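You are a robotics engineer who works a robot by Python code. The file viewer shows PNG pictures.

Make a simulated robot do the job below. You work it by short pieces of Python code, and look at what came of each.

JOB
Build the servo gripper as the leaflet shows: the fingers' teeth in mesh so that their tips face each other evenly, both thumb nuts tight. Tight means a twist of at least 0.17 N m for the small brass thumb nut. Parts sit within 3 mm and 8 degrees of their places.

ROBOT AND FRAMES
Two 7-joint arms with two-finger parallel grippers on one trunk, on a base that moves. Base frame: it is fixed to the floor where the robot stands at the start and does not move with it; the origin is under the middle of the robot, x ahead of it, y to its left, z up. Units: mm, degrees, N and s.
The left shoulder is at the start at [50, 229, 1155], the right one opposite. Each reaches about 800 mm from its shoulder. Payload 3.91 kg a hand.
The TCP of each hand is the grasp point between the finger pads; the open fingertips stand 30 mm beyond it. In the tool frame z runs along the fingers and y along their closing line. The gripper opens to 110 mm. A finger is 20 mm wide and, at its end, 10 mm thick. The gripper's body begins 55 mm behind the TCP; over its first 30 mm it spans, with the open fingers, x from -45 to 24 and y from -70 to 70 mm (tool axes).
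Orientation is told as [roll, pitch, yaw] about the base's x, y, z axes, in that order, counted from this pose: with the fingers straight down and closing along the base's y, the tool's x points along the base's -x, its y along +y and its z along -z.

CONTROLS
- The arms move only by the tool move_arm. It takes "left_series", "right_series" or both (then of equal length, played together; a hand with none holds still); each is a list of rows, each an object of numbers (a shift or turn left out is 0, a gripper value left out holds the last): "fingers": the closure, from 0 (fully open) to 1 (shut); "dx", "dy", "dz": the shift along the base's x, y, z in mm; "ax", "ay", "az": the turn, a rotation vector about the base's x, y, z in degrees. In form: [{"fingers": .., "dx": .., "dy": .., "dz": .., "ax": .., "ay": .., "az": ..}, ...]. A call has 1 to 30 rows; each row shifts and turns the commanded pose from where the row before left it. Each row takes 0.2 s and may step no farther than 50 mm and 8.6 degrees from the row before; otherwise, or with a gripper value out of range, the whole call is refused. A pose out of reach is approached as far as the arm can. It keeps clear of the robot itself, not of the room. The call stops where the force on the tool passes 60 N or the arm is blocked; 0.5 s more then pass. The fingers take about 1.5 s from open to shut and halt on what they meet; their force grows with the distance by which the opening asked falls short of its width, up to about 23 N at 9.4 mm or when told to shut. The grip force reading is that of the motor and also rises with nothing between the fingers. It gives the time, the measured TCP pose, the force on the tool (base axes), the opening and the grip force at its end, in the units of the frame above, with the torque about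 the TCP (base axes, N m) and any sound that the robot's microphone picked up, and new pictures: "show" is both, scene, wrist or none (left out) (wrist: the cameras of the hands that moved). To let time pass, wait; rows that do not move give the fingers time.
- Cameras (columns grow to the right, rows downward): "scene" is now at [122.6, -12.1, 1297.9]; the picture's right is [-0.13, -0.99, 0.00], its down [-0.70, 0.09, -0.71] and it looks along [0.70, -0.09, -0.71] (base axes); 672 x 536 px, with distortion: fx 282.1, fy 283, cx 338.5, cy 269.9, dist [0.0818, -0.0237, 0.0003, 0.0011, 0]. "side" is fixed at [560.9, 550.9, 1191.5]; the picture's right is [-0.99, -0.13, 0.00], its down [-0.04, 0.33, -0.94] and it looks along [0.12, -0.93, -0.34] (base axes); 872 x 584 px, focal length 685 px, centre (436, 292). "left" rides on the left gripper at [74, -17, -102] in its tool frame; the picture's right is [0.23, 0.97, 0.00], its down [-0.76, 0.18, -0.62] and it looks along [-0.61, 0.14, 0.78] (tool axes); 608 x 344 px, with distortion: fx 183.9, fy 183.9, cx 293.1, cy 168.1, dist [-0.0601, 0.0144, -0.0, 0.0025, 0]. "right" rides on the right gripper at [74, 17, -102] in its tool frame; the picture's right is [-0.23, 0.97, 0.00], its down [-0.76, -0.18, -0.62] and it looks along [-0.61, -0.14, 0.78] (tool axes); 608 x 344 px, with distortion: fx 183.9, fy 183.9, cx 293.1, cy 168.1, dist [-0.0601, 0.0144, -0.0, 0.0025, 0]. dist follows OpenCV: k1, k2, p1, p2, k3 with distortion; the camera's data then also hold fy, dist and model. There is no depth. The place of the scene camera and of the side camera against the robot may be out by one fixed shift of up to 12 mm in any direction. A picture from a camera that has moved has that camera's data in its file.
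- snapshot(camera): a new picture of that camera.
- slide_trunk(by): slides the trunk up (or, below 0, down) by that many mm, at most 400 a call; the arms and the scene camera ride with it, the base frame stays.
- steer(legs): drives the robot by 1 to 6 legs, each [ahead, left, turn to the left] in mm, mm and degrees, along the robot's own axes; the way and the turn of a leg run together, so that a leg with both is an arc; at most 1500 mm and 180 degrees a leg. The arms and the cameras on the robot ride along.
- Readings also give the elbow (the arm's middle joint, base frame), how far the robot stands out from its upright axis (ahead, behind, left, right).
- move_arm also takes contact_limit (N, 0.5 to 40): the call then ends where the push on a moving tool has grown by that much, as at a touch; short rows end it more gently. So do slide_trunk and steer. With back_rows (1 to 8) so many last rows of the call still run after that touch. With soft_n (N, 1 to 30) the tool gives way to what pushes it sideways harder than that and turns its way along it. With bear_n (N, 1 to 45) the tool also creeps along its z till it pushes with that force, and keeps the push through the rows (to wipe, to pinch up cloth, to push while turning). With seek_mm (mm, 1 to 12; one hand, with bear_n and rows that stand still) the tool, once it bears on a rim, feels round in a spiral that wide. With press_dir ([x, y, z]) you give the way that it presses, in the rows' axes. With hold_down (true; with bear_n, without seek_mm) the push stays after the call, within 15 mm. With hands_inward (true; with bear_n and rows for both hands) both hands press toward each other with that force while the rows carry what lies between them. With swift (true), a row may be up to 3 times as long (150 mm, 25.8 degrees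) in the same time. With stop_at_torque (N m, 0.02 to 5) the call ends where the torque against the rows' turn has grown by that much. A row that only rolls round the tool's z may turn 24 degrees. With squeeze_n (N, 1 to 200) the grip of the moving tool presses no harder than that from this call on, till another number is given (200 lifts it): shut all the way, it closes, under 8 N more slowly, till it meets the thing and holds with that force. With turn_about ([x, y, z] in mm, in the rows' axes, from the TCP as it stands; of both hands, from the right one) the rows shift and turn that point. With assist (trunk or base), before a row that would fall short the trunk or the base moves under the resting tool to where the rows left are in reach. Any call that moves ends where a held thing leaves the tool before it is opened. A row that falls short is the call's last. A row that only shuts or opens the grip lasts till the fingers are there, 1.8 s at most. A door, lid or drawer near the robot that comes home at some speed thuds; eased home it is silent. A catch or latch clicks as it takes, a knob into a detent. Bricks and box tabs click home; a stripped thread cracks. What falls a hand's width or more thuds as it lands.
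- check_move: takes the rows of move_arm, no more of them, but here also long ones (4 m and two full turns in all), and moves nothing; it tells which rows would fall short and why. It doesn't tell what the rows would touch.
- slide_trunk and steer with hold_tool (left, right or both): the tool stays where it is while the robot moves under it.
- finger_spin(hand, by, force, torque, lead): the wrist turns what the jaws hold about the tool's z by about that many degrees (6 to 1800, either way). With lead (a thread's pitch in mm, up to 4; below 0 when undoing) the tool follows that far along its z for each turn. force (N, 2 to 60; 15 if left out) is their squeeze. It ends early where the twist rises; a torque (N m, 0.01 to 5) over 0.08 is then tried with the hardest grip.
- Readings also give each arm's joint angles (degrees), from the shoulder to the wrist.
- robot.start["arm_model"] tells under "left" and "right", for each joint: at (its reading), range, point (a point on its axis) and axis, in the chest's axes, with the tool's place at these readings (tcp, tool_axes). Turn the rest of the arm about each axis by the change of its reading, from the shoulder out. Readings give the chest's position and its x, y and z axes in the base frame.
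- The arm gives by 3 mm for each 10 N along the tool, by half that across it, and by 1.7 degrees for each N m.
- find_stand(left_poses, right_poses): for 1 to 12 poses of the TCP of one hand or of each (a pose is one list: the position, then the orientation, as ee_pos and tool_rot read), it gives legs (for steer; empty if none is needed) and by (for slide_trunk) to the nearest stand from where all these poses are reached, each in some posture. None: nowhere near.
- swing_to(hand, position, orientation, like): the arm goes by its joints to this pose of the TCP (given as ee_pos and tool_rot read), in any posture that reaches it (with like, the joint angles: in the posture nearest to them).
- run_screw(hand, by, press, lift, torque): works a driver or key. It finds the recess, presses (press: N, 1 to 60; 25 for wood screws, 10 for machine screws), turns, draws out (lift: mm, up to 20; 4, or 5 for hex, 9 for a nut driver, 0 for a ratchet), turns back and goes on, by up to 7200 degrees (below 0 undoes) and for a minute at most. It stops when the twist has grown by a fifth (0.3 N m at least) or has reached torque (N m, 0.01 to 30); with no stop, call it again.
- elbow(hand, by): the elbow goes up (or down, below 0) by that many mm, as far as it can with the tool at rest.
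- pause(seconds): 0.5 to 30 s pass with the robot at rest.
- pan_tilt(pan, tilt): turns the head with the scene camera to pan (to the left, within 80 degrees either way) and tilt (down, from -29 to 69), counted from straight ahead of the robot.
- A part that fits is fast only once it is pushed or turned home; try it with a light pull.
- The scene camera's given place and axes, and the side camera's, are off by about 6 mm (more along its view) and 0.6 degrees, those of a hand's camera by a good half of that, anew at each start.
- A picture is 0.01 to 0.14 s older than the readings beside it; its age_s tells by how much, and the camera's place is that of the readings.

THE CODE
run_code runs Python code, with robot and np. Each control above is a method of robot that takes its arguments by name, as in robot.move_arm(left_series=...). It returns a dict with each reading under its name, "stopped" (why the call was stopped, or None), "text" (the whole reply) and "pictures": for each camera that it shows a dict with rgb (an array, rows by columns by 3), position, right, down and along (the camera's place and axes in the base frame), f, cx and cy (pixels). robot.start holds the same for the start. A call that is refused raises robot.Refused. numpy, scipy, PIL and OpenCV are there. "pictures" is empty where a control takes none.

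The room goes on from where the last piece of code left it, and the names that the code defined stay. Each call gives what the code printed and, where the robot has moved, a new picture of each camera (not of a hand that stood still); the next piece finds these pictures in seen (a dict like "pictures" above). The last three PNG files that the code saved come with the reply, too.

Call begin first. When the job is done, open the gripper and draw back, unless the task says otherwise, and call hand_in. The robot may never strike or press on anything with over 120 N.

Request:
begin()

```text
The code runs in /workdir/runs/start0.
clock: 0.0
left_ee_pos: [450.3, 77.9, 1082.8]
left_tool_rot: [0.0, -0.1, 0.1]
left_contact_force: [-0.6, -0.9, -0.7]
left_ft_torque: [0.02, 0.01, 0.01]
left_grip_width: 109.9
left_grip_force: 0.0
left_joint angles: [99.3, 25.8, -80.8, 94.5, -80.5, 102.5, -109.6]
left_elbow: [332.1, 347.6, 1203.7]
right_ee_pos: [310.3, -278.8, 1124.3]
right_tool_rot: [0.1, -0.1, 0.0]
right_contact_force: [0.5, 0.4, 1.0]
right_ft_torque: [0.01, 0.01, 0.0]
right_grip_width: 109.9
right_grip_force: 0.1
right_joint angles: [-9.3, 121.2, 32.3, 126.8, -53.2, 86.8, -132.6]
right_elbow: [94.1, -487.8, 1319.9]
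trunk travel left (down, up): [-375.0, 128.0]
robot x, y, heading: [0.2, -2.4, -0.0]
stands out: [495.0, 295.0, 409.0, 562.0]
chest position: [0.1, -0.2, 1154.6]
chest axes: [[1.0, 0.0, 0.0], [0.0, 1.0, 0.0], [0.0, 0.0, 1.0]]
head pan, tilt: [-7.4, 44.8]
at 0 s; pictures: scene, right, left, side
```

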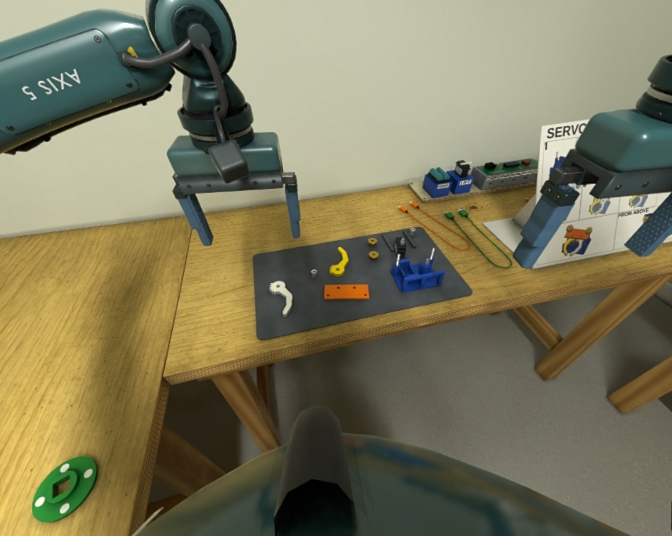

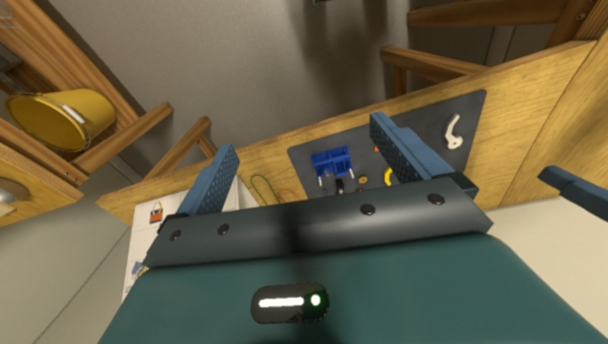

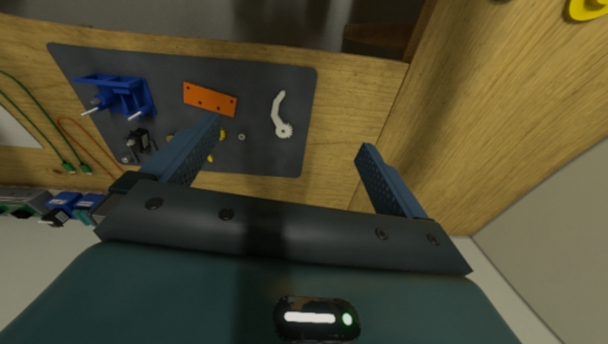

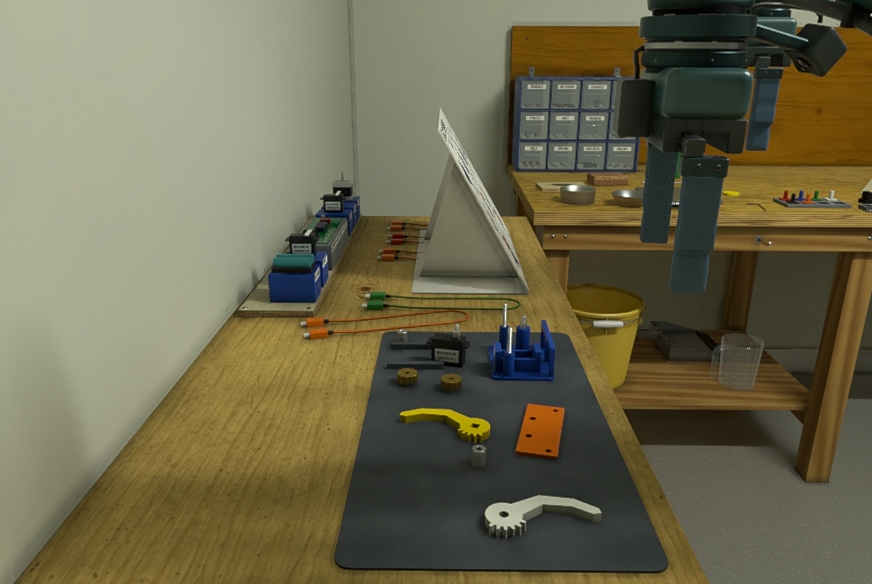

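```python
import json
from PIL import Image
print(robot.start.keys())
print(robot.start["arm_model"])
P=robot.start["pictures"]
for k,v in P.items():
    print(k,{a:(b if a!='rgb' else b.shape) for a,b in v.items()})
def crop(p,box,s,name):
    im=Image.fromarray(p['rgb'] if isinstance(p,dict) else p).crop(box)
    im=im.resize((int(im.width*s),int(im.height*s)),Image.BICUBIC); im.save(name)
crop(P['side'],(330,280,680,584),3,'a.png')
crop(P['scene'],(240,200,490,350),4,'b.png')
print([m for m in dir(robot) if not m.startswith('_')])
```

```text
dict_keys(['stopped', 'text', 'clock', 'left_ee_pos', 'left_tool_rot', 'left_contact_force', 'left_ft_torque', 'left_grip_width', 'left_grip_force', 'left_joint angles', 'left_elbow', 'right_ee_pos', 'right_tool_rot', 'right_contact_force', 'right_ft_torque', 'right_grip_width', 'right_grip_force', 'right_joint angles', 'right_elbow', 'trunk travel left (down, up)', 'robot x, y, heading', 'stands out', 'chest position', 'chest axes', 'head pan, tilt', 'pictures', 'arm_model'])
{'left': {'at': [99.26, 25.82, -80.75, 94.46, -80.48, 102.45, -109.64], 'range': [[-66.0, 170.0], [-23.0, 147.0], [-147.0, 147.0], [2.0, 144.0], [-164.0, 164.0], [-115.0, 115.0], [-172.0, 172.0]], 'point': [[50.0, 164.6, 0.0], [50.0, 229.0, 0.0], [132.6, 269.5, 13.5], [333.4, 346.2, 49.4], [383.2, 265.3, 73.4], [450.2, 77.7, 117.4], [450.2, 77.7, 62.4]], 'axis': [[0.0, -1.0, 0.0], [-0.1608, 0.0, 0.987], [-0.8885, -0.4355, -0.1448], [0.2278, -0.1447, -0.9629], [-0.3282, 0.9196, -0.2158], [0.9418, 0.3362, 0.0006], [-0.0006, 0.0, 1.0]], 'slides': [False, False, False, False, False, False, False], 'tcp': [450.3, 77.7, -72.6], 'tool_axes': [[-1.0, -0.0001, -0.0006], [-0.0001, 1.0, 0.0], [0.0006, 0.0, -1.0]]}, 'right': {'at': [-9.27, 121.24, 32.31, 126.8, -53.16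, 86.81, -132.64], 'range': [[-66.0, 170.0], [-23.0, 147.0], [-147.0, 147.0], [2.0, 144.0], [-164.0, 164.0], [-115.0, 115.0], [-172.0, 172.0]], 'point': [[50.0, -164.6, 0.0], [50.0, -229.0, 0.0], [57.8, -308.5, 47.6], [94.0, -488.5, 165.0], [171.2, -428.4, 171.7], [309.3, -278.6, 160.6], [309.3, -278.6, 105.6]], 'axis': [[0.0, -1.0, 0.0], [-0.9869, 0.0, 0.161], [0.0835, -0.855, 0.5118], [-0.4112, 0.4383, 0.7993], [0.6768, 0.7342, -0.0544], [-0.7352, 0.6778, 0.0002], [0.0006, 0.001, -1.0]], 'slides': [False, False, False, False, False, False, False], 'tcp': [309.4, -278.5, -29.4], 'tool_axes': [[-1.0, 0.0006, -0.0006], [0.0006, 1.0, 0.001], [0.0006, 0.001, -1.0]]}}
scene {'position': array([ 122.6,  -12.1, 1297.9]), 'right': array([-0.1294, -0.9916,  0.    ]), 'down': array([-0.6992,  0.0913, -0.7091]), 'along': array([ 0.7031, -0.0918, -0.7051]), 'f': 282.1, 'cx': 338.5, 'cy': 269.9, 'fy': 283.0, 'dist': array([ 0.0818, -0.0237,  0.0003,  0.0011,  0.    ]), 'model': 'radial', 'age_s': 0.037, 'rgb': (536, 672, 3)}
right {'position': array([ 235.4, -261.5, 1226. ]), 'right': array([0.2287, 0.9735, 0.0012]), 'down': array([ 0.76  , -0.1793,  0.6247]), 'along': array([ 0.6083, -0.1419, -0.7809]), 'f': 183.9, 'cx': 293.1, 'cy': 168.1, 'fy': 183.9, 'dist': array([-0.0601,  0.0144, -0.    ,  0.0025,  0.    ]), 'model': 'radial', 'age_s': 0.032, 'rgb': (344, 608, 3)}
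left {'position': array([ 376.9,   60. , 1183.6]), 'right': array([-2.292e-01,  9.734e-01, -4.000e-04]), 'down': array([0.7607, 0.1794, 0.6239]), 'along': array([ 0.6074,  0.1427, -0.7815]), 'f': 183.9, 'cx': 293.1, 'cy': 168.1, 'fy': 183.9, 'dist': array([-0.0601,  0.0144, -0.    ,  0.0025,  0.    ]), 'model': 'radial', 'age_s': 0.055, 'rgb': (344, 608, 3)}
side {'position': array([ 560.9,  550.9, 1191.5]), 'right': array([-0.9921, -0.1258,  0.    ]), 'down': array([-0.0422,  0.333 , -0.942 ]), 'along': array([ 0.1185, -0.9345, -0.3357]), 'f': 685.1, 'cx': 436.0, 'cy': 292.0, 'age_s': 0.046, 'rgb': (584, 872, 3)}
['Refused', 'start']
at 0 s; pictures: a.png, b.png
```

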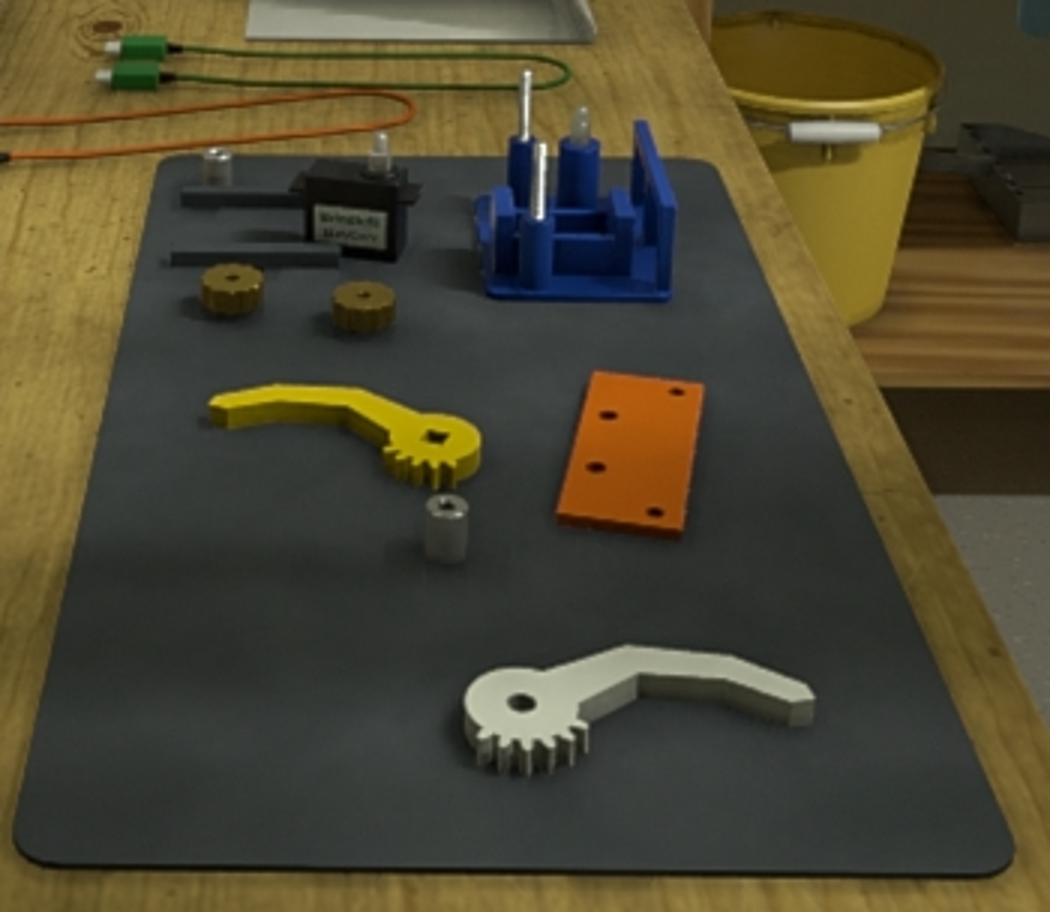

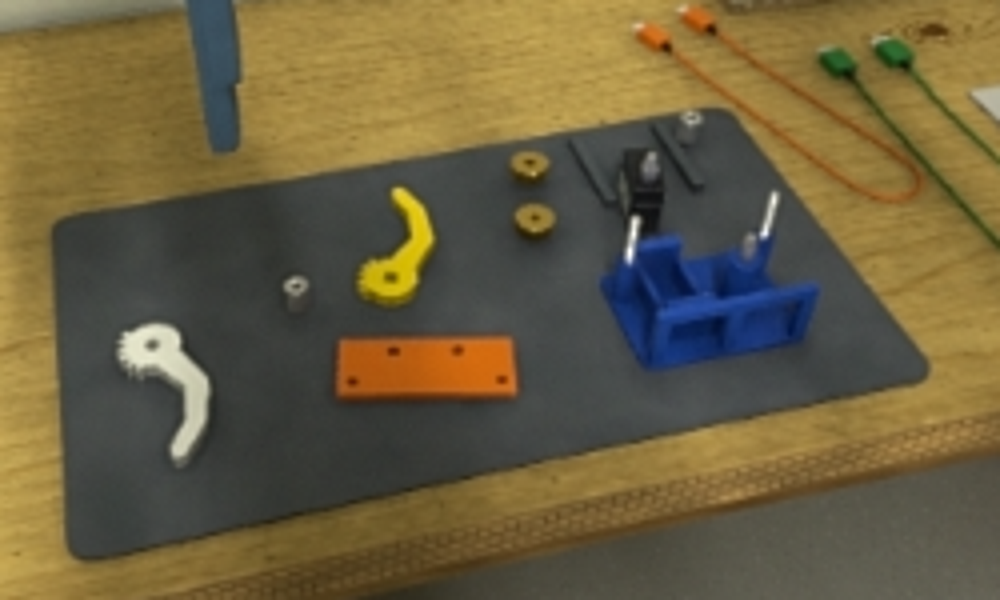

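```python
import cv2, math
from scipy.spatial.transform import Rotation as Rot
R0=np.array([[-1,0,0],[0,1,0],[0,0,-1.]])
def rpy2R(r): return Rot.from_euler('xyz',r,degrees=True).as_matrix()@R0
def R2rpy(R): return Rot.from_matrix(R@R0.T).as_euler('xyz',degrees=True)
S={'last':robot.start}
def upd(r):
    S['last']=r; return r
def pose(h):
    r=S['last']; return np.array(r[h+'_ee_pos'],float), rpy2R(r[h+'_tool_rot'])
def brief(r,h=None):
    for hh in ([h] if h else ['left','right']):
        print(hh,'pos',r[hh+'_ee_pos'],'rot',r[hh+'_tool_rot'],'F',r[hh+'_contact_force'],'T',r[hh+'_ft_torque'],'w',r[hh+'_grip_width'],'gf',r[hh+'_grip_force'])
    if r.get('stopped'): print('STOPPED:',r['stopped'])
    for k in r:
        if 'sound' in k or 'heard' in k: print(k,r[k])
def ray(p,uv):
    u,v=uv
    K=np.array([[p['f'],0,p['cx']],[0,p.get('fy',p['f']),p['cy']],[0,0,1.]])
    d=np.array(p.get('dist',np.zeros(5)),float)
    x,y=cv2.undistortPointsIter(np.array([[[u,v]]],float),K,d,None,None,(3,100,1e-9))[0,0]
    w=np.array(p['along'])+x*np.array(p['right'])+y*np.array(p['down'])
    return np.array(p['position'],float), w/np.linalg.norm(w)
def onz(p,uv,z):
    o,w=ray(p,uv); return o+w*(z-o[2])/w[2]
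def tri(obs):
    A=np.zeros((3,3));b=np.zeros(3);rs=[]
    for p,uv in obs:
        o,w=ray(p,uv);M=np.eye(3)-np.outer(w,w);A+=M;b+=M@o;rs.append((o,M))
    x=np.linalg.solve(A,b)
    return x,[round(float(np.linalg.norm(M@(x-o))),2) for o,M in rs]
def proj(p,X):
    X=np.atleast_2d(np.array(X,float))-np.array(p['position'])
    c=np.stack([X@np.array(p['right']),X@np.array(p['down']),X@np.array(p['along'])],1)
    x=c[:,0]/c[:,2];y=c[:,1]/c[:,2]
    k1,k2,p1,p2,k3=p.get('dist',np.zeros(5));r2=x*x+y*y
    g=1+k1*r2+k2*r2*r2+k3*r2**3
    xd=x*g+2*p1*x*y+p2*(r2+2*x*x);yd=y*g+p1*(r2+2*y*y)+2*p2*x*y
    return np.stack([p['f']*xd+p['cx'],p.get('fy',p['f'])*yd+p['cy']],1)
print(tri([(P['scene'],(346,292)),(P['side'],(540,430))]))
rows=[dict(dx=-10,dy=-10,dz=-10)]*1
c=robot.check_move(right_series=[dict(dx=-60,dy=-100,dz=-120)])
print(c['text'])
r=upd(robot.pan_tilt(pan=-45,tilt=30))
print(r['text'])
```

```text
(array([531.75217809, -82.56590105, 815.87106362]), [0.2, 0.2])
every row is in reach
clock: 1.4
left_ee_pos: [450.3, 77.9, 1082.8]
left_tool_rot: [0.0, -0.1, 0.1]
left_contact_force: [-0.1, -0.2, -0.2]
left_ft_torque: [0.01, 0.01, 0.01]
left_grip_width: 109.9
left_grip_force: 0.1
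left_joint angles: [99.3, 25.8, -80.8, 94.5, -80.5, 102.5, -109.6]
left_elbow: [332.1, 347.6, 1203.7]
right_ee_pos: [310.3, -278.8, 1124.3]
right_tool_rot: [0.1, -0.1, 0.0]
right_contact_force: [0.0, 0.0, -0.2]
right_ft_torque: [0.0, -0.02, -0.03]
right_grip_width: 109.9
right_grip_force: 0.0
right_joint angles: [-9.3, 121.2, 32.3, 126.8, -53.2, 86.8, -132.6]
right_elbow: [94.1, -487.8, 1319.9]
trunk travel left (down, up): [-375.0, 128.0]
robot x, y, heading: [0.2, -2.4, -0.0]
stands out: [495.0, 295.0, 409.0, 562.0]
chest position: [0.1, -0.2, 1154.6]
chest axes: [[1.0, 0.0, 0.0], [0.0, 1.0, 0.0], [0.0, 0.0, 1.0]]
head pan, tilt: [-44.9, 30.0]
at 1 s; pictures: scene, side
```

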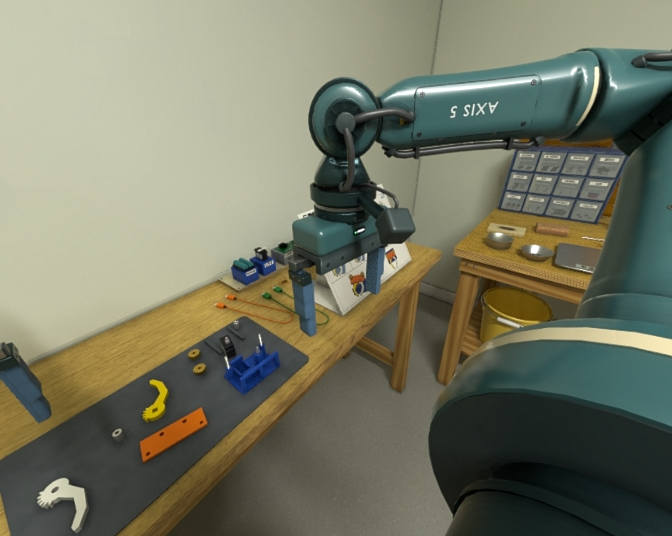

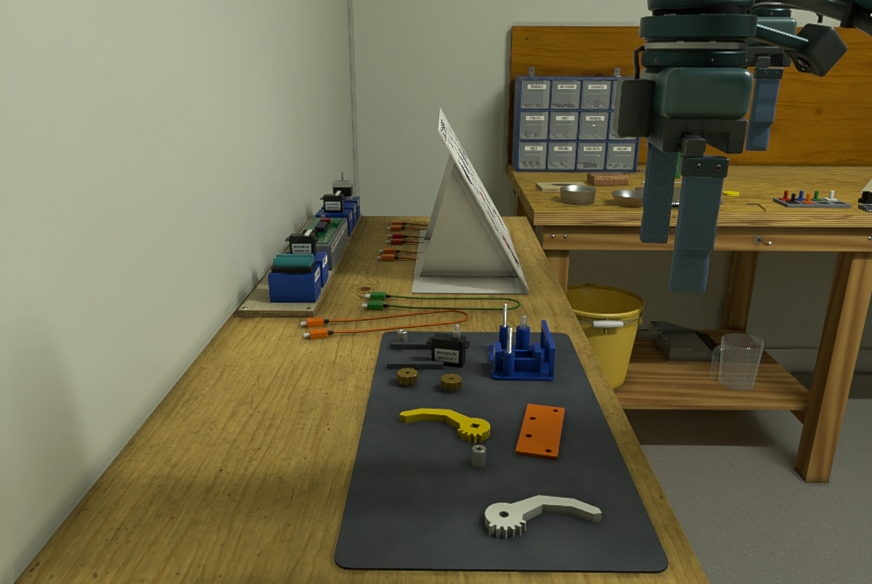

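```python
sc=seen['scene']; sd=seen['side']
print(onz(sc,(343,315),813), onz(sc,(411,259),813), onz(sd,(527,291),813), onz(sd,(413,291),813))
print(tri([(P['scene'],(541,125)),(sd,(441,109))]))
for uv in [(260,340),(473,293),(422,226),(253,255),(166,383),(193,215)]: print(uv,onz(P['scene'],uv,813))
def plan(h,pos=None,R=None,step=40,astep=7,fingers=None,n=None,frm=None):
    p0,Rc=frm if frm is not None else pose(h)
    p1=p0 if pos is None else np.array(pos,float)
    R1=Rc if R is None else (R if np.shape(R)==(3,3) else rpy2R(R))
    d=p1-p0; rv=Rot.from_matrix(R1@Rc.T).as_rotvec(degrees=True)
    N=n or max(1,int(math.ceil(max(np.linalg.norm(d)/step,np.linalg.norm(rv)/astep))))
    rows=[]
    for i in range(N):
        row=dict(dx=d[0]/N,dy=d[1]/N,dz=d[2]/N,ax=rv[0]/N,ay=rv[1]/N,az=rv[2]/N)
        row={k:float(v) for k,v in row.items()}
        if fingers is not None: row['fingers']=fingers
        rows.append(row)
    return rows
def run(h,rows,**kw):
    r=None
    for i in range(0,len(rows),30):
        r=upd(robot.move_arm(**{h+'_series':rows[i:i+30]},**kw))
        if r['stopped']: break
    return r
def goto(h,pos=None,R=None,step=40,astep=7,fingers=None,quiet=False,**kw):
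    r=run(h,plan(h,pos,R,step,astep,fingers),**kw)
    if not quiet or r['stopped']: brief(r,h)
    return r
def chk(h,pos=None,R=None):
    c=robot.check_move(**{h+'_series':plan(h,pos,R,step=45,astep=8)[:30]}); print(c['text'])
```

```text
[ 541.94303266 -528.82336773  813.        ] [ 593.55014069 -957.1753629   813.        ] [ 545.93730199 -526.54505232  813.        ] [ 732.83473664 -502.84613358  813.        ]
(array([ 682.2340053 , -487.09135835, 1097.81494009]), [8.94, 8.94])
(260, 340) [435.60070485 100.37127449 813.        ]
(473, 293) [ 495.90189872 -361.20140596  813.        ]
(422, 226) [ 751.13712373 -334.67598211  813.        ]
(253, 255) [687.82803683 134.56814372 813.        ]
(166, 383) [374.94535228 250.62094299 813.        ]
(193, 215) [889.15181313 321.44081456 813.        ]
at 1 s; pictures: none, as the robot has not moved
```

```python
Rl=rpy2R([0,-45,0])
chk('right',(440,-690,1080),Rl)
r=goto('right',(440,-690,1080),Rl)
print(r['text'])
```

```text
right hand would fall short: row 6, 7, 8, 9, 10 (row 6: joint 7 at its end (1 is at the shoulder); short by 7.0 mm and 1.0 degrees; another posture of the arm reaches the last pose; with assist the robot looks for a place from which the rows are in reach)
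right pos [386.6, -517.4, 1100.1] rot [-0.3, -26.1, 0.3] F [0.1, 0.3, 0.7] T [0.04, -0.01, -0.02] w 109.9 gf 0.0
clock: 3.4
left_ee_pos: [450.5, 77.9, 1082.9]
left_tool_rot: [0.0, -0.1, 0.1]
left_contact_force: [-0.7, 0.3, 0.1]
left_ft_torque: [-0.02, 0.01, -0.03]
left_grip_width: 109.9
left_grip_force: 0.1
left_joint angles: [99.2, 25.8, -80.8, 94.5, -80.5, 102.4, -109.6]
left_elbow: [334.4, 343.5, 1204.6]
right_ee_pos: [386.6, -517.4, 1100.1]
right_tool_rot: [-0.3, -26.1, 0.3]
right_contact_force: [0.1, 0.3, 0.7]
right_ft_torque: [0.04, -0.01, -0.02]
right_grip_width: 109.9
right_grip_force: 0.0
right_joint angles: [-11.9, 78.1, 44.7, 105.9, -97.6, 98.4, -172.7]
right_elbow: [56.2, -535.8, 1103.6]
right hand out of reach, approached as far as the arm can: row 7 (row 7: joint 7 at its end (1 is at the shoulder); short by 24.0 mm and 2.0 degrees)
right joints allow a turn about the tool's z of: [340.0, 0.0]
trunk travel left (down, up): [-375.0, 128.0]
robot x, y, heading: [0.2, -2.4, -0.0]
stands out: [495.0, 295.0, 409.0, 590.0]
chest position: [0.2, -0.2, 1155.1]
chest axes: [[1.0, 0.0, -0.0001], [0.0, 1.0, 0.0], [0.0001, 0.0, 1.0]]
head pan, tilt: [-44.9, 30.0]
at 3 s; pictures: scene, right, side
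```

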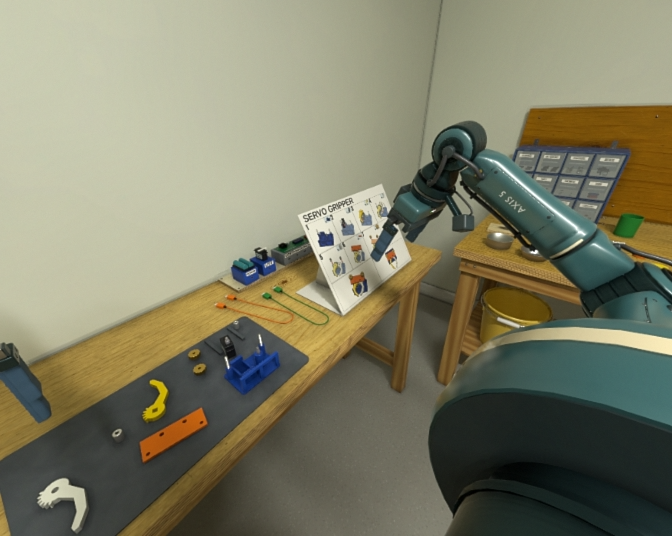

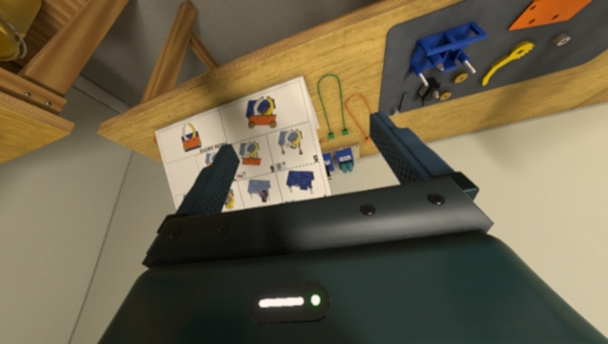

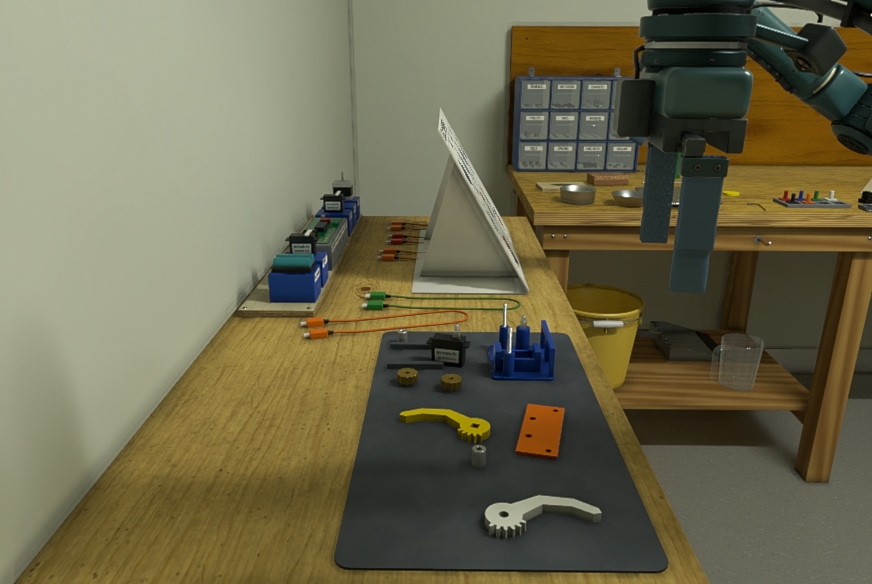

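```python
def Rzx(z,x):
    z=np.array(z,float);z/=np.linalg.norm(z);x=np.array(x,float);x=x-z*(x@z);x/=np.linalg.norm(x)
    return np.stack([x,np.cross(z,x),z],1)
Rl=Rzx((1,0.1,-0.2),(0,0,1))
print(R2rpy(Rl))
try:
    r=upd(robot.swing_to(hand='right',position=[440,-720,1020],orientation=[float(a) for a in R2rpy(Rl)]))
    print(r['text'])
except robot.Refused as e: print(e)
```

```text
[   0.           78.74476027 -174.28940686]
clock: 5.9
left_ee_pos: [450.2, 77.9, 1082.7]
left_tool_rot: [0.0, -0.1, 0.1]
left_contact_force: [-1.2, -0.3, 0.0]
left_ft_torque: [-0.02, 0.0, 0.0]
left_grip_width: 109.9
left_grip_force: 0.0
left_joint angles: [99.2, 25.8, -80.8, 94.5, -80.6, 102.4, -109.6]
left_elbow: [334.4, 343.5, 1204.6]
right_ee_pos: [439.0, -720.1, 1020.9]
right_tool_rot: [-0.2, 78.4, -174.3]
right_contact_force: [-0.6, 0.6, -0.6]
right_ft_torque: [0.01, -0.02, 0.03]
right_grip_width: 109.9
right_grip_force: 0.1
right_joint angles: [-29.3, 77.9, 28.3, 55.7, -16.9, 45.0, -88.7]
right_elbow: [38.1, -535.5, 1100.7]
trunk travel left (down, up): [-375.0, 128.0]
robot x, y, heading: [0.2, -2.4, -0.0]
stands out: [495.0, 295.0, 409.0, 797.0]
chest position: [0.2, 1.3, 1156.0]
chest axes: [[1.0, 0.0, 0.0], [0.0, 1.0, -0.0001], [0.0, 0.0001, 1.0]]
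head pan, tilt: [-44.9, 30.0]
at 6 s; pictures: scene, right, side
```

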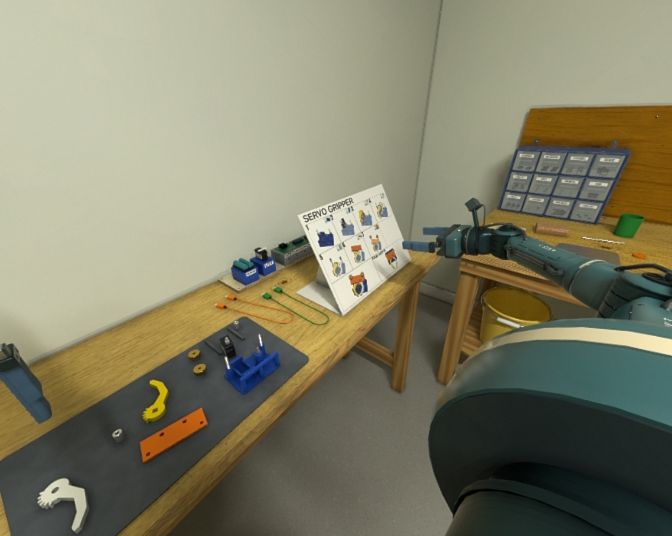

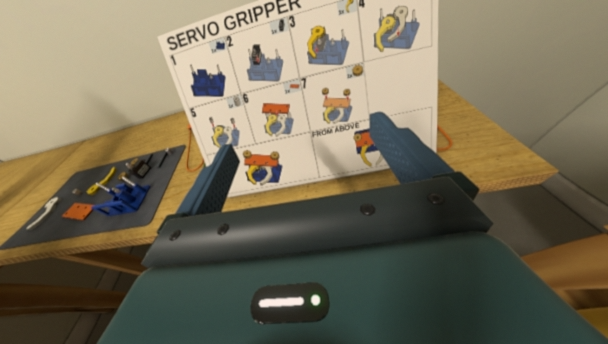

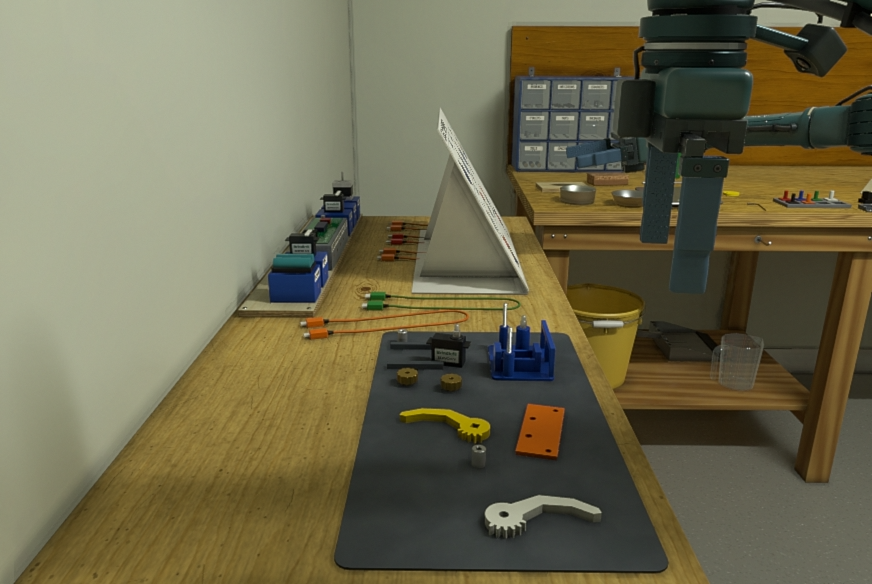

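```python
sc=seen['scene']; sd=seen['side']; rc=seen['right']
TL=tri([(sc,(297,214)),(rc,(158,36)),(sd,(440,109))]);print(TL)
TR=tri([(sc,(382,184)),(sd,(442,110))]);print(TR)
print(onz(rc,(437,153),815),onz(sc,(411,259),815))
crop(rc,(140,0,460,210),4,'a.png')
crop(sc,(280,170,430,330),6,'b.png')
```

```text
(array([ 684.26168117, -498.56666904, 1090.53858417]), [7.85, 7.49, 15.24])
(array([ 737.47195341, -930.74526881, 1072.40706129]), [4.77, 4.77])
[ 606.12552015 -944.57225533  815.        ] [ 592.46421231 -955.55307863  815.        ]
at 6 s; pictures: a.png, b.png
```

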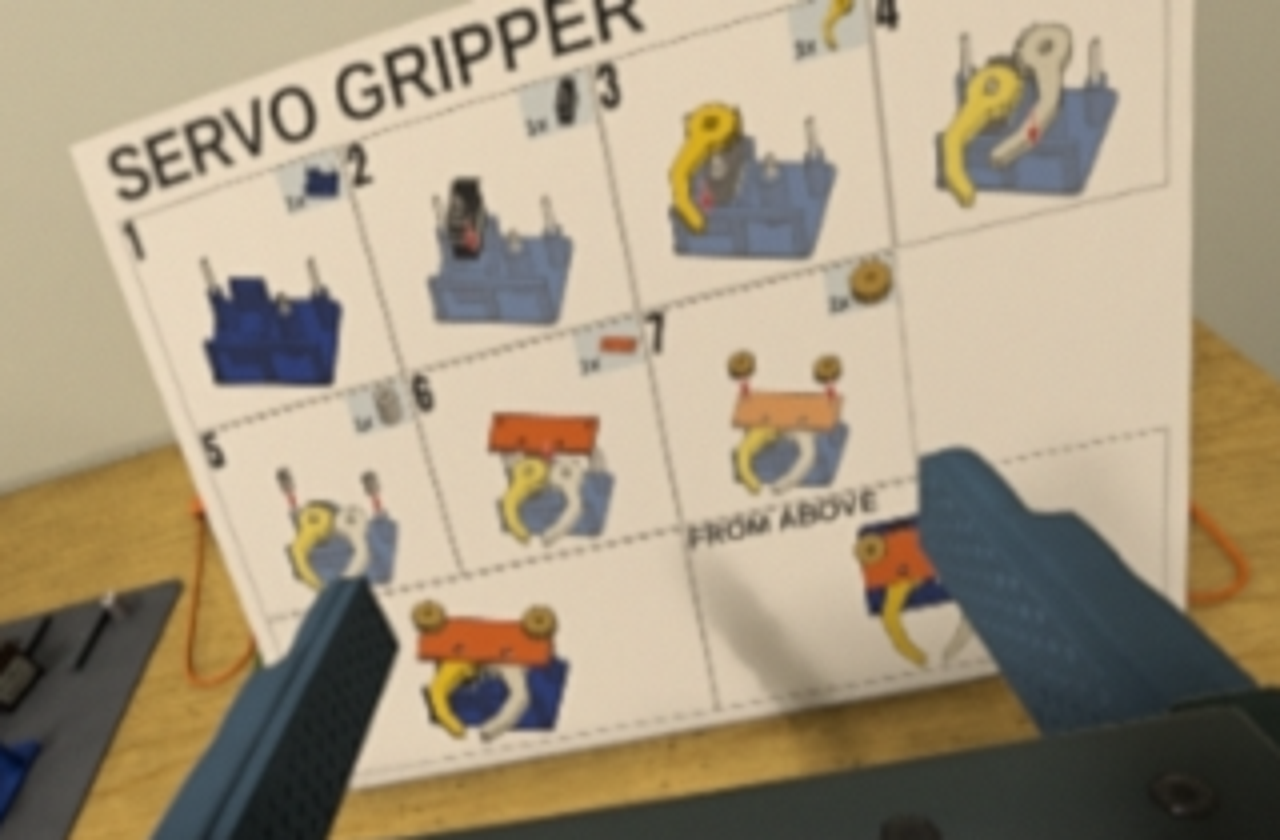

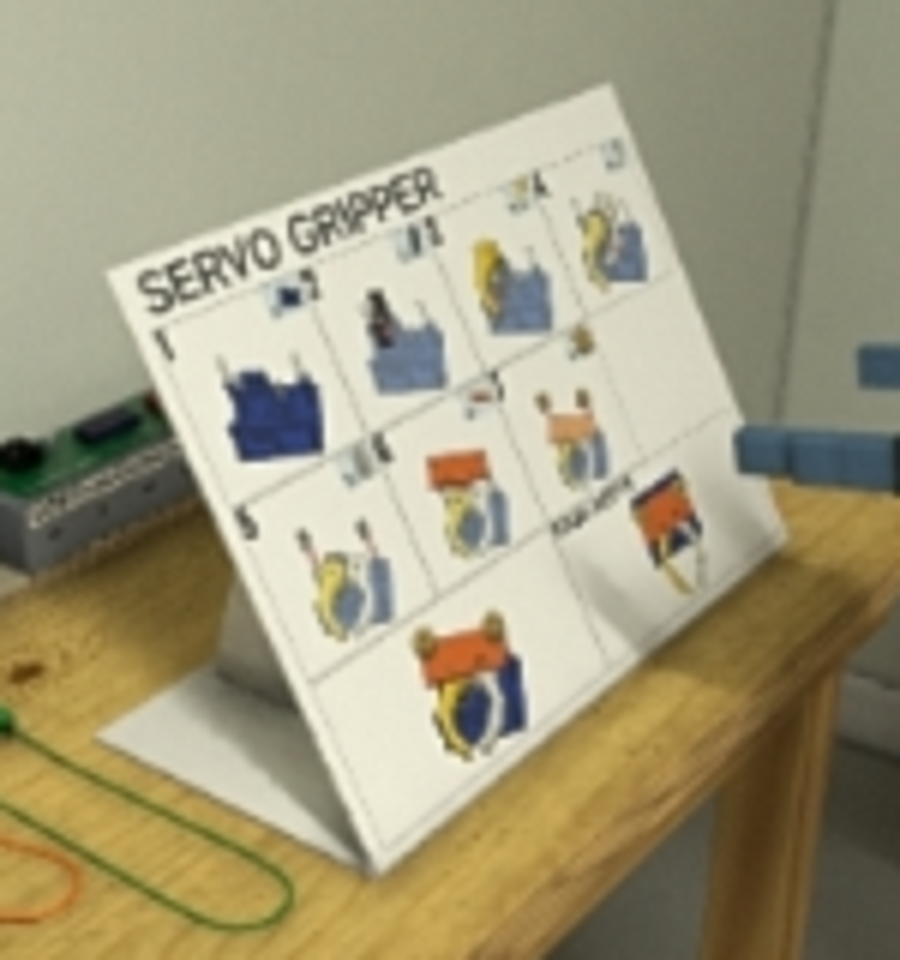

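```python
BL=np.array([544,-527,815.]);BR=np.array([599,-950,815.]);TLp=np.array([682,-506,1088.])
lu=(BR-BL)/np.linalg.norm(BR-BL);lv=TLp-BL;lv-=lu*(lv@lu);lv/=np.linalg.norm(lv);ln=np.cross(lu,lv)
print(lu,lv,ln)
def rectify(p,O,U,V,urange,vrange,s):
    us=np.arange(urange[0],urange[1],1/s);vs=np.arange(vrange[1],vrange[0],-1/s)
    uu,vv=np.meshgrid(us,vs)
    X=np.array(O)+uu.reshape(-1,1)*np.array(U)+vv.reshape(-1,1)*np.array(V)
    q=proj(p,X).astype(np.float32)
    return cv2.remap(p['rgb'],q[:,0].reshape(uu.shape),q[:,1].reshape(uu.shape),cv2.INTER_CUBIC)
Rl=Rzx(-ln+0.15*lv,lv)
def leafview(u,v,d=75):
    tcp=BL+u*lu+(v-5)*lv+d*ln
    r=goto('right',tcp,Rl,step=30,show='wrist')
    p=r['pictures']['right'] if r['pictures'] else robot.snapshot(camera='right')['pictures']['right']
    return p
for (u,v) in [(130,225),(310,225),(310,60),(110,60)]:
    chk('right',BL+u*lu+(v-5)*lv+75*ln,Rl); print(BL+u*lu+(v-5)*lv+75*ln)
```

```text
[ 0.12893828 -0.99165262  0.        ] [0.4513696  0.05868872 0.89040503] [-0.88297248 -0.1148073   0.45516907]
every row is in reach
[ 593.84035265 -651.61386977 1045.02678694]
right hand would fall short: row 2, 3, 4, 5 (row 2: the arm is stretched; short by 16.0 mm and 1.0 degrees; no clear posture reaches the last pose from here; it does with the base 141.0 mm ahead and -141.0 to the left; with assist the robot looks for a place from which the rows are in reach)
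[ 617.04924376 -830.11134139 1045.02678694]
right hand would fall short: row 2, 3, 4, 5 (row 2: the arm is stretched; short by 17.0 mm and 1.0 degrees; no clear posture reaches the last pose from here; it does with the base 141.0 mm ahead and -141.0 to the left; with assist the robot looks for a place from which the rows are in reach)
[ 542.57325985 -839.79497996  898.10995684]
every row is in reach
[ 516.78560307 -641.46445594  898.10995684]
at 6 s; pictures: scene, side
```

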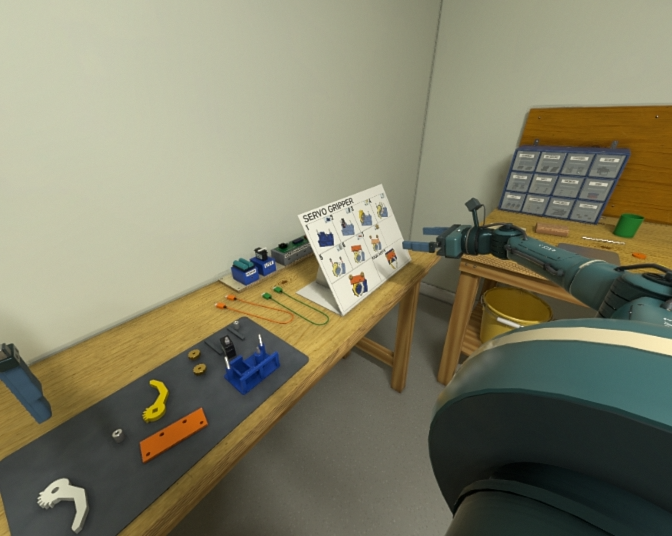

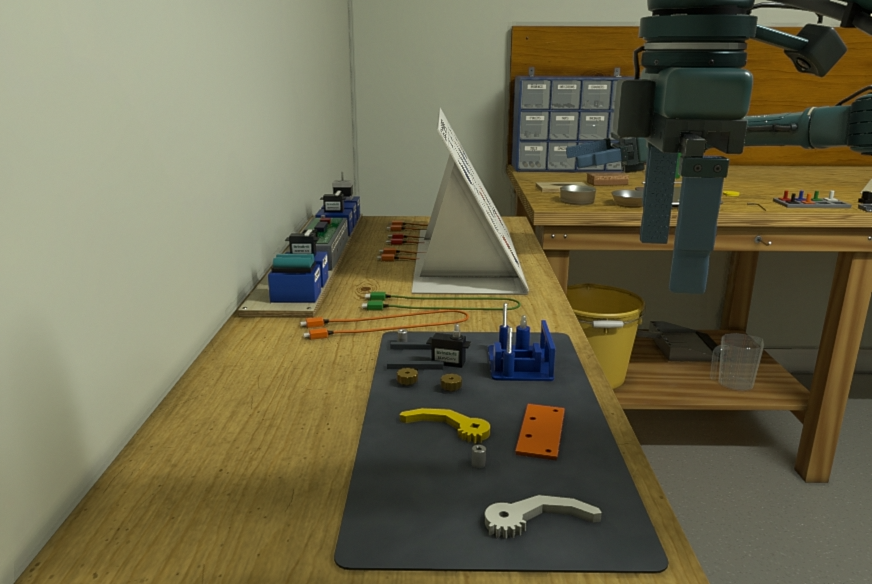

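```python
p1=leafview(130,215,70)
Image.fromarray(rectify(p1,BL,lu,lv,(0,330),(160,300),4)).save('a.png')
p2=leafview(130,120,70)
Image.fromarray(rectify(p2,BL,lu,lv,(0,330),(70,210),4)).save('b.png')
```

```text
right pos [593.6, -654.0, 1032.6] rot [0.7, 71.7, -172.1] F [0.1, -0.8, -0.1] T [0.0, 0.01, 0.01] w 109.9 gf 0.1
right pos [553.2, -656.2, 950.6] rot [-0.4, 71.5, -173.3] F [-0.2, 0.3, -0.7] T [0.0, -0.03, 0.02] w 109.9 gf 0.0
at 9 s; pictures: scene, right, side, a.png, b.png
```

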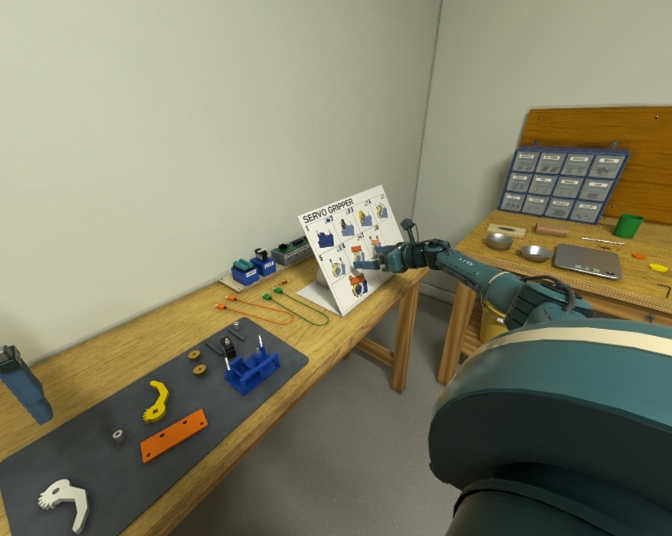

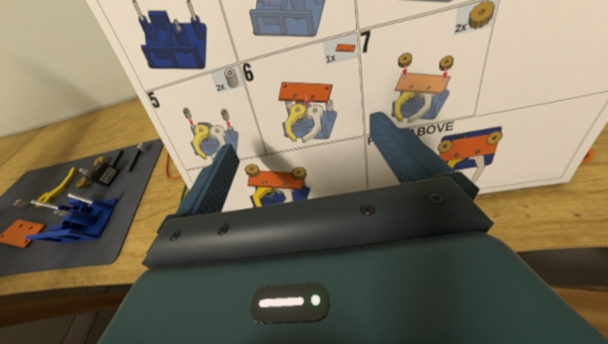

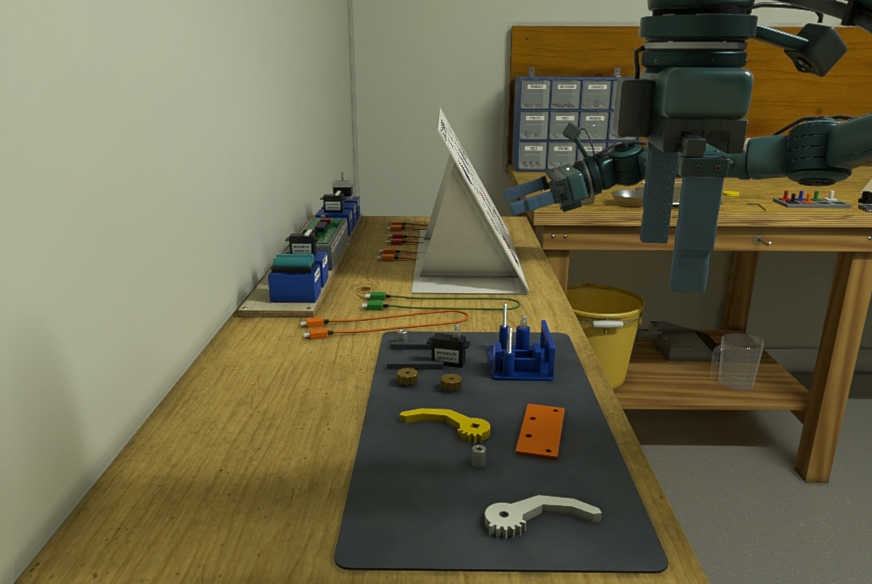

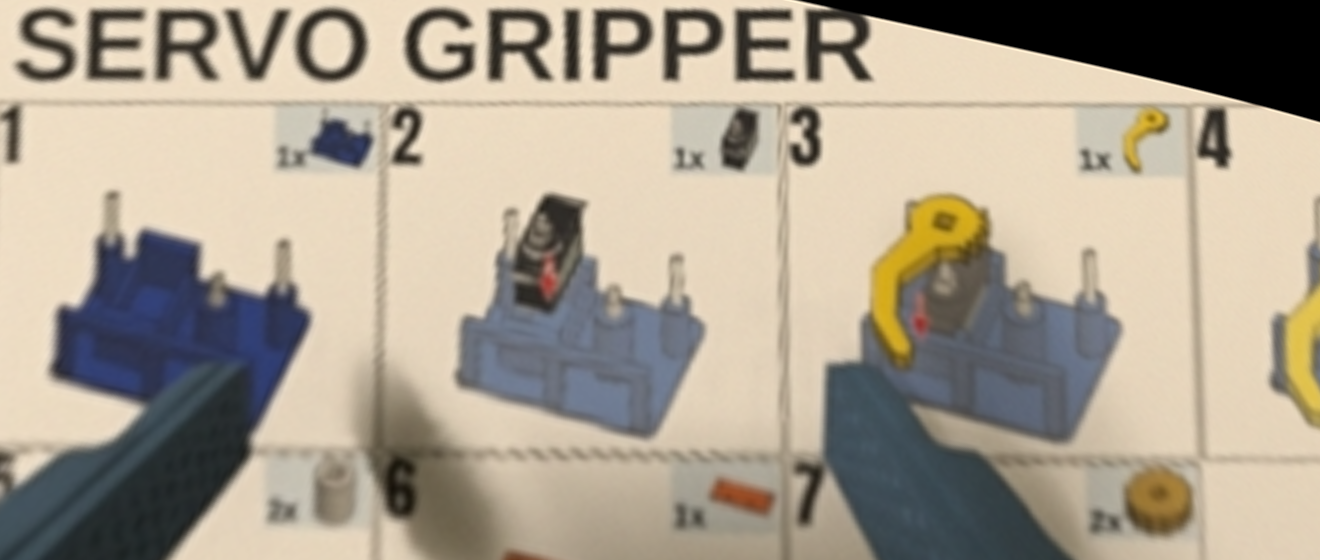

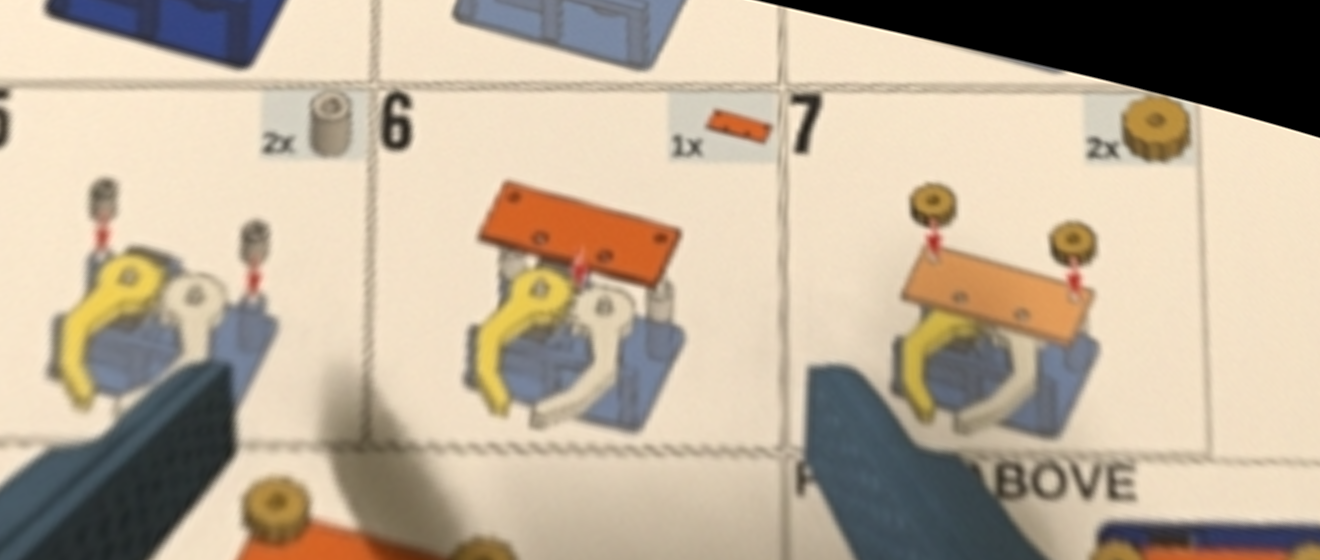

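```python
chk('right',BL+200*lu+180*lv+70*ln,Rl)
p3=leafview(200,185,70)
Image.fromarray(rectify(p3,BL,lu,lv,(90,410),(170,290),4.5)).save('a.png')
chk('right',BL+190*lu+45*lv+75*ln,Rl);print(BL+190*lu+45*lv+75*ln)
```

```text
right hand would fall short: row 3 (row 3: the arm is stretched; short by 31.0 mm and 0.0 degrees; no clear posture reaches the last pose from here; it does with the base 0.0 mm ahead and -100.0 to the left; it does with the tool turned by [-9.0, -1.0, -28.0] degrees about the base axes; with assist the robot looks for a place from which the rows are in reach)
right pos [575.8, -696.5, 990.0] rot [-0.1, 71.7, -172.7] F [-0.3, 1.0, -0.6] T [-0.03, -0.02, 0.02] w 109.9 gf 0.1
right hand would fall short: row 1, 2, 3 (row 1: the arm is stretched; short by 20.0 mm and 0.0 degrees; the last pose is in reach with the trunk moved by -100.0 mm; with assist the robot looks for a place from which the rows are in reach)
[ 522.58696979 -721.38355273  889.20590653]
at 10 s; pictures: scene, right, side, a.png
```

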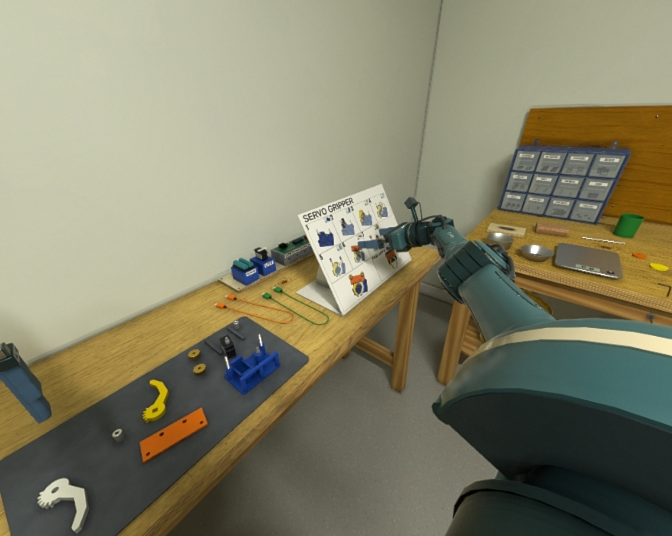

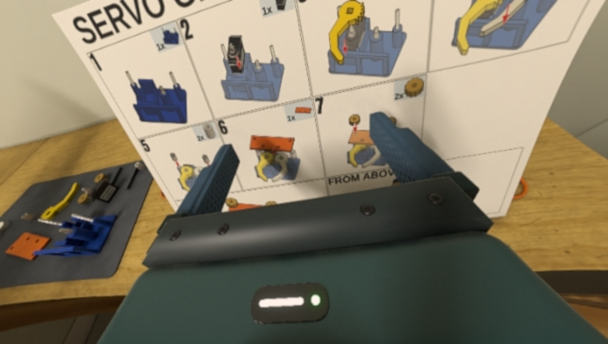

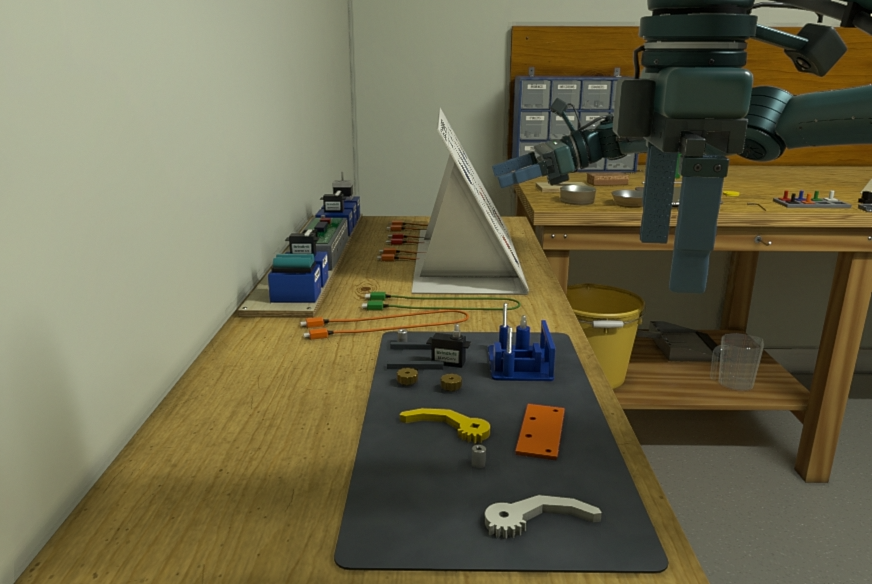

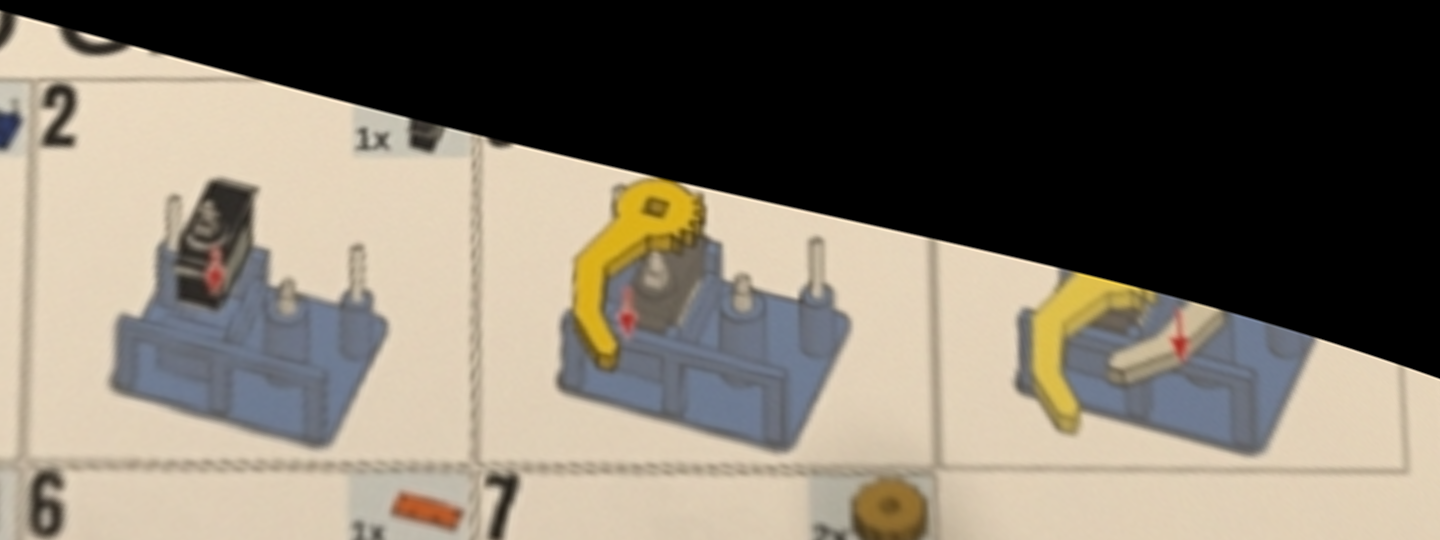

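```python
p,_=pose('right')
goto('right',p+60*ln,None)
r=upd(robot.steer(legs=[[0,-150,0]]))
print(r['text'])
```

```text
right pos [519.4, -706.3, 1015.8] rot [-0.4, 71.6, -173.0] F [0.6, 0.7, -0.3] T [0.01, 0.0, 0.01] w 109.9 gf 0.1
clock: 13.3
left_ee_pos: [450.9, -75.7, 1082.8]
left_tool_rot: [0.0, 0.0, -0.4]
left_contact_force: [0.4, -0.3, 0.2]
left_ft_torque: [0.0, -0.01, 0.04]
left_grip_width: 109.9
left_grip_force: 0.0
left_joint angles: [99.2, 25.8, -80.8, 94.5, -80.6, 102.4, -109.6]
left_elbow: [335.4, 194.8, 1204.6]
right_ee_pos: [515.2, -859.3, 1016.2]
right_tool_rot: [-0.4, 71.5, -173.5]
right_contact_force: [0.0, -0.1, -0.8]
right_ft_torque: [0.01, 0.0, 0.0]
right_grip_width: 109.9
right_grip_force: 0.0
right_joint angles: [36.2, 72.5, -21.8, 41.2, -44.8, 49.9, -74.4]
right_elbow: [122.0, -674.8, 1085.8]
trunk travel left (down, up): [-376.0, 127.0]
robot x, y, heading: [-1.9, -152.7, -0.2]
stands out: [560.0, 295.0, 409.0, 785.0]
chest position: [-0.1, -151.1, 1155.7]
chest axes: [[1.0, -0.006, 0.0], [0.006, 1.0, 0.0002], [0.0, -0.0002, 1.0]]
head pan, tilt: [-44.9, 30.0]
at 13 s; pictures: scene, right, left, side
```

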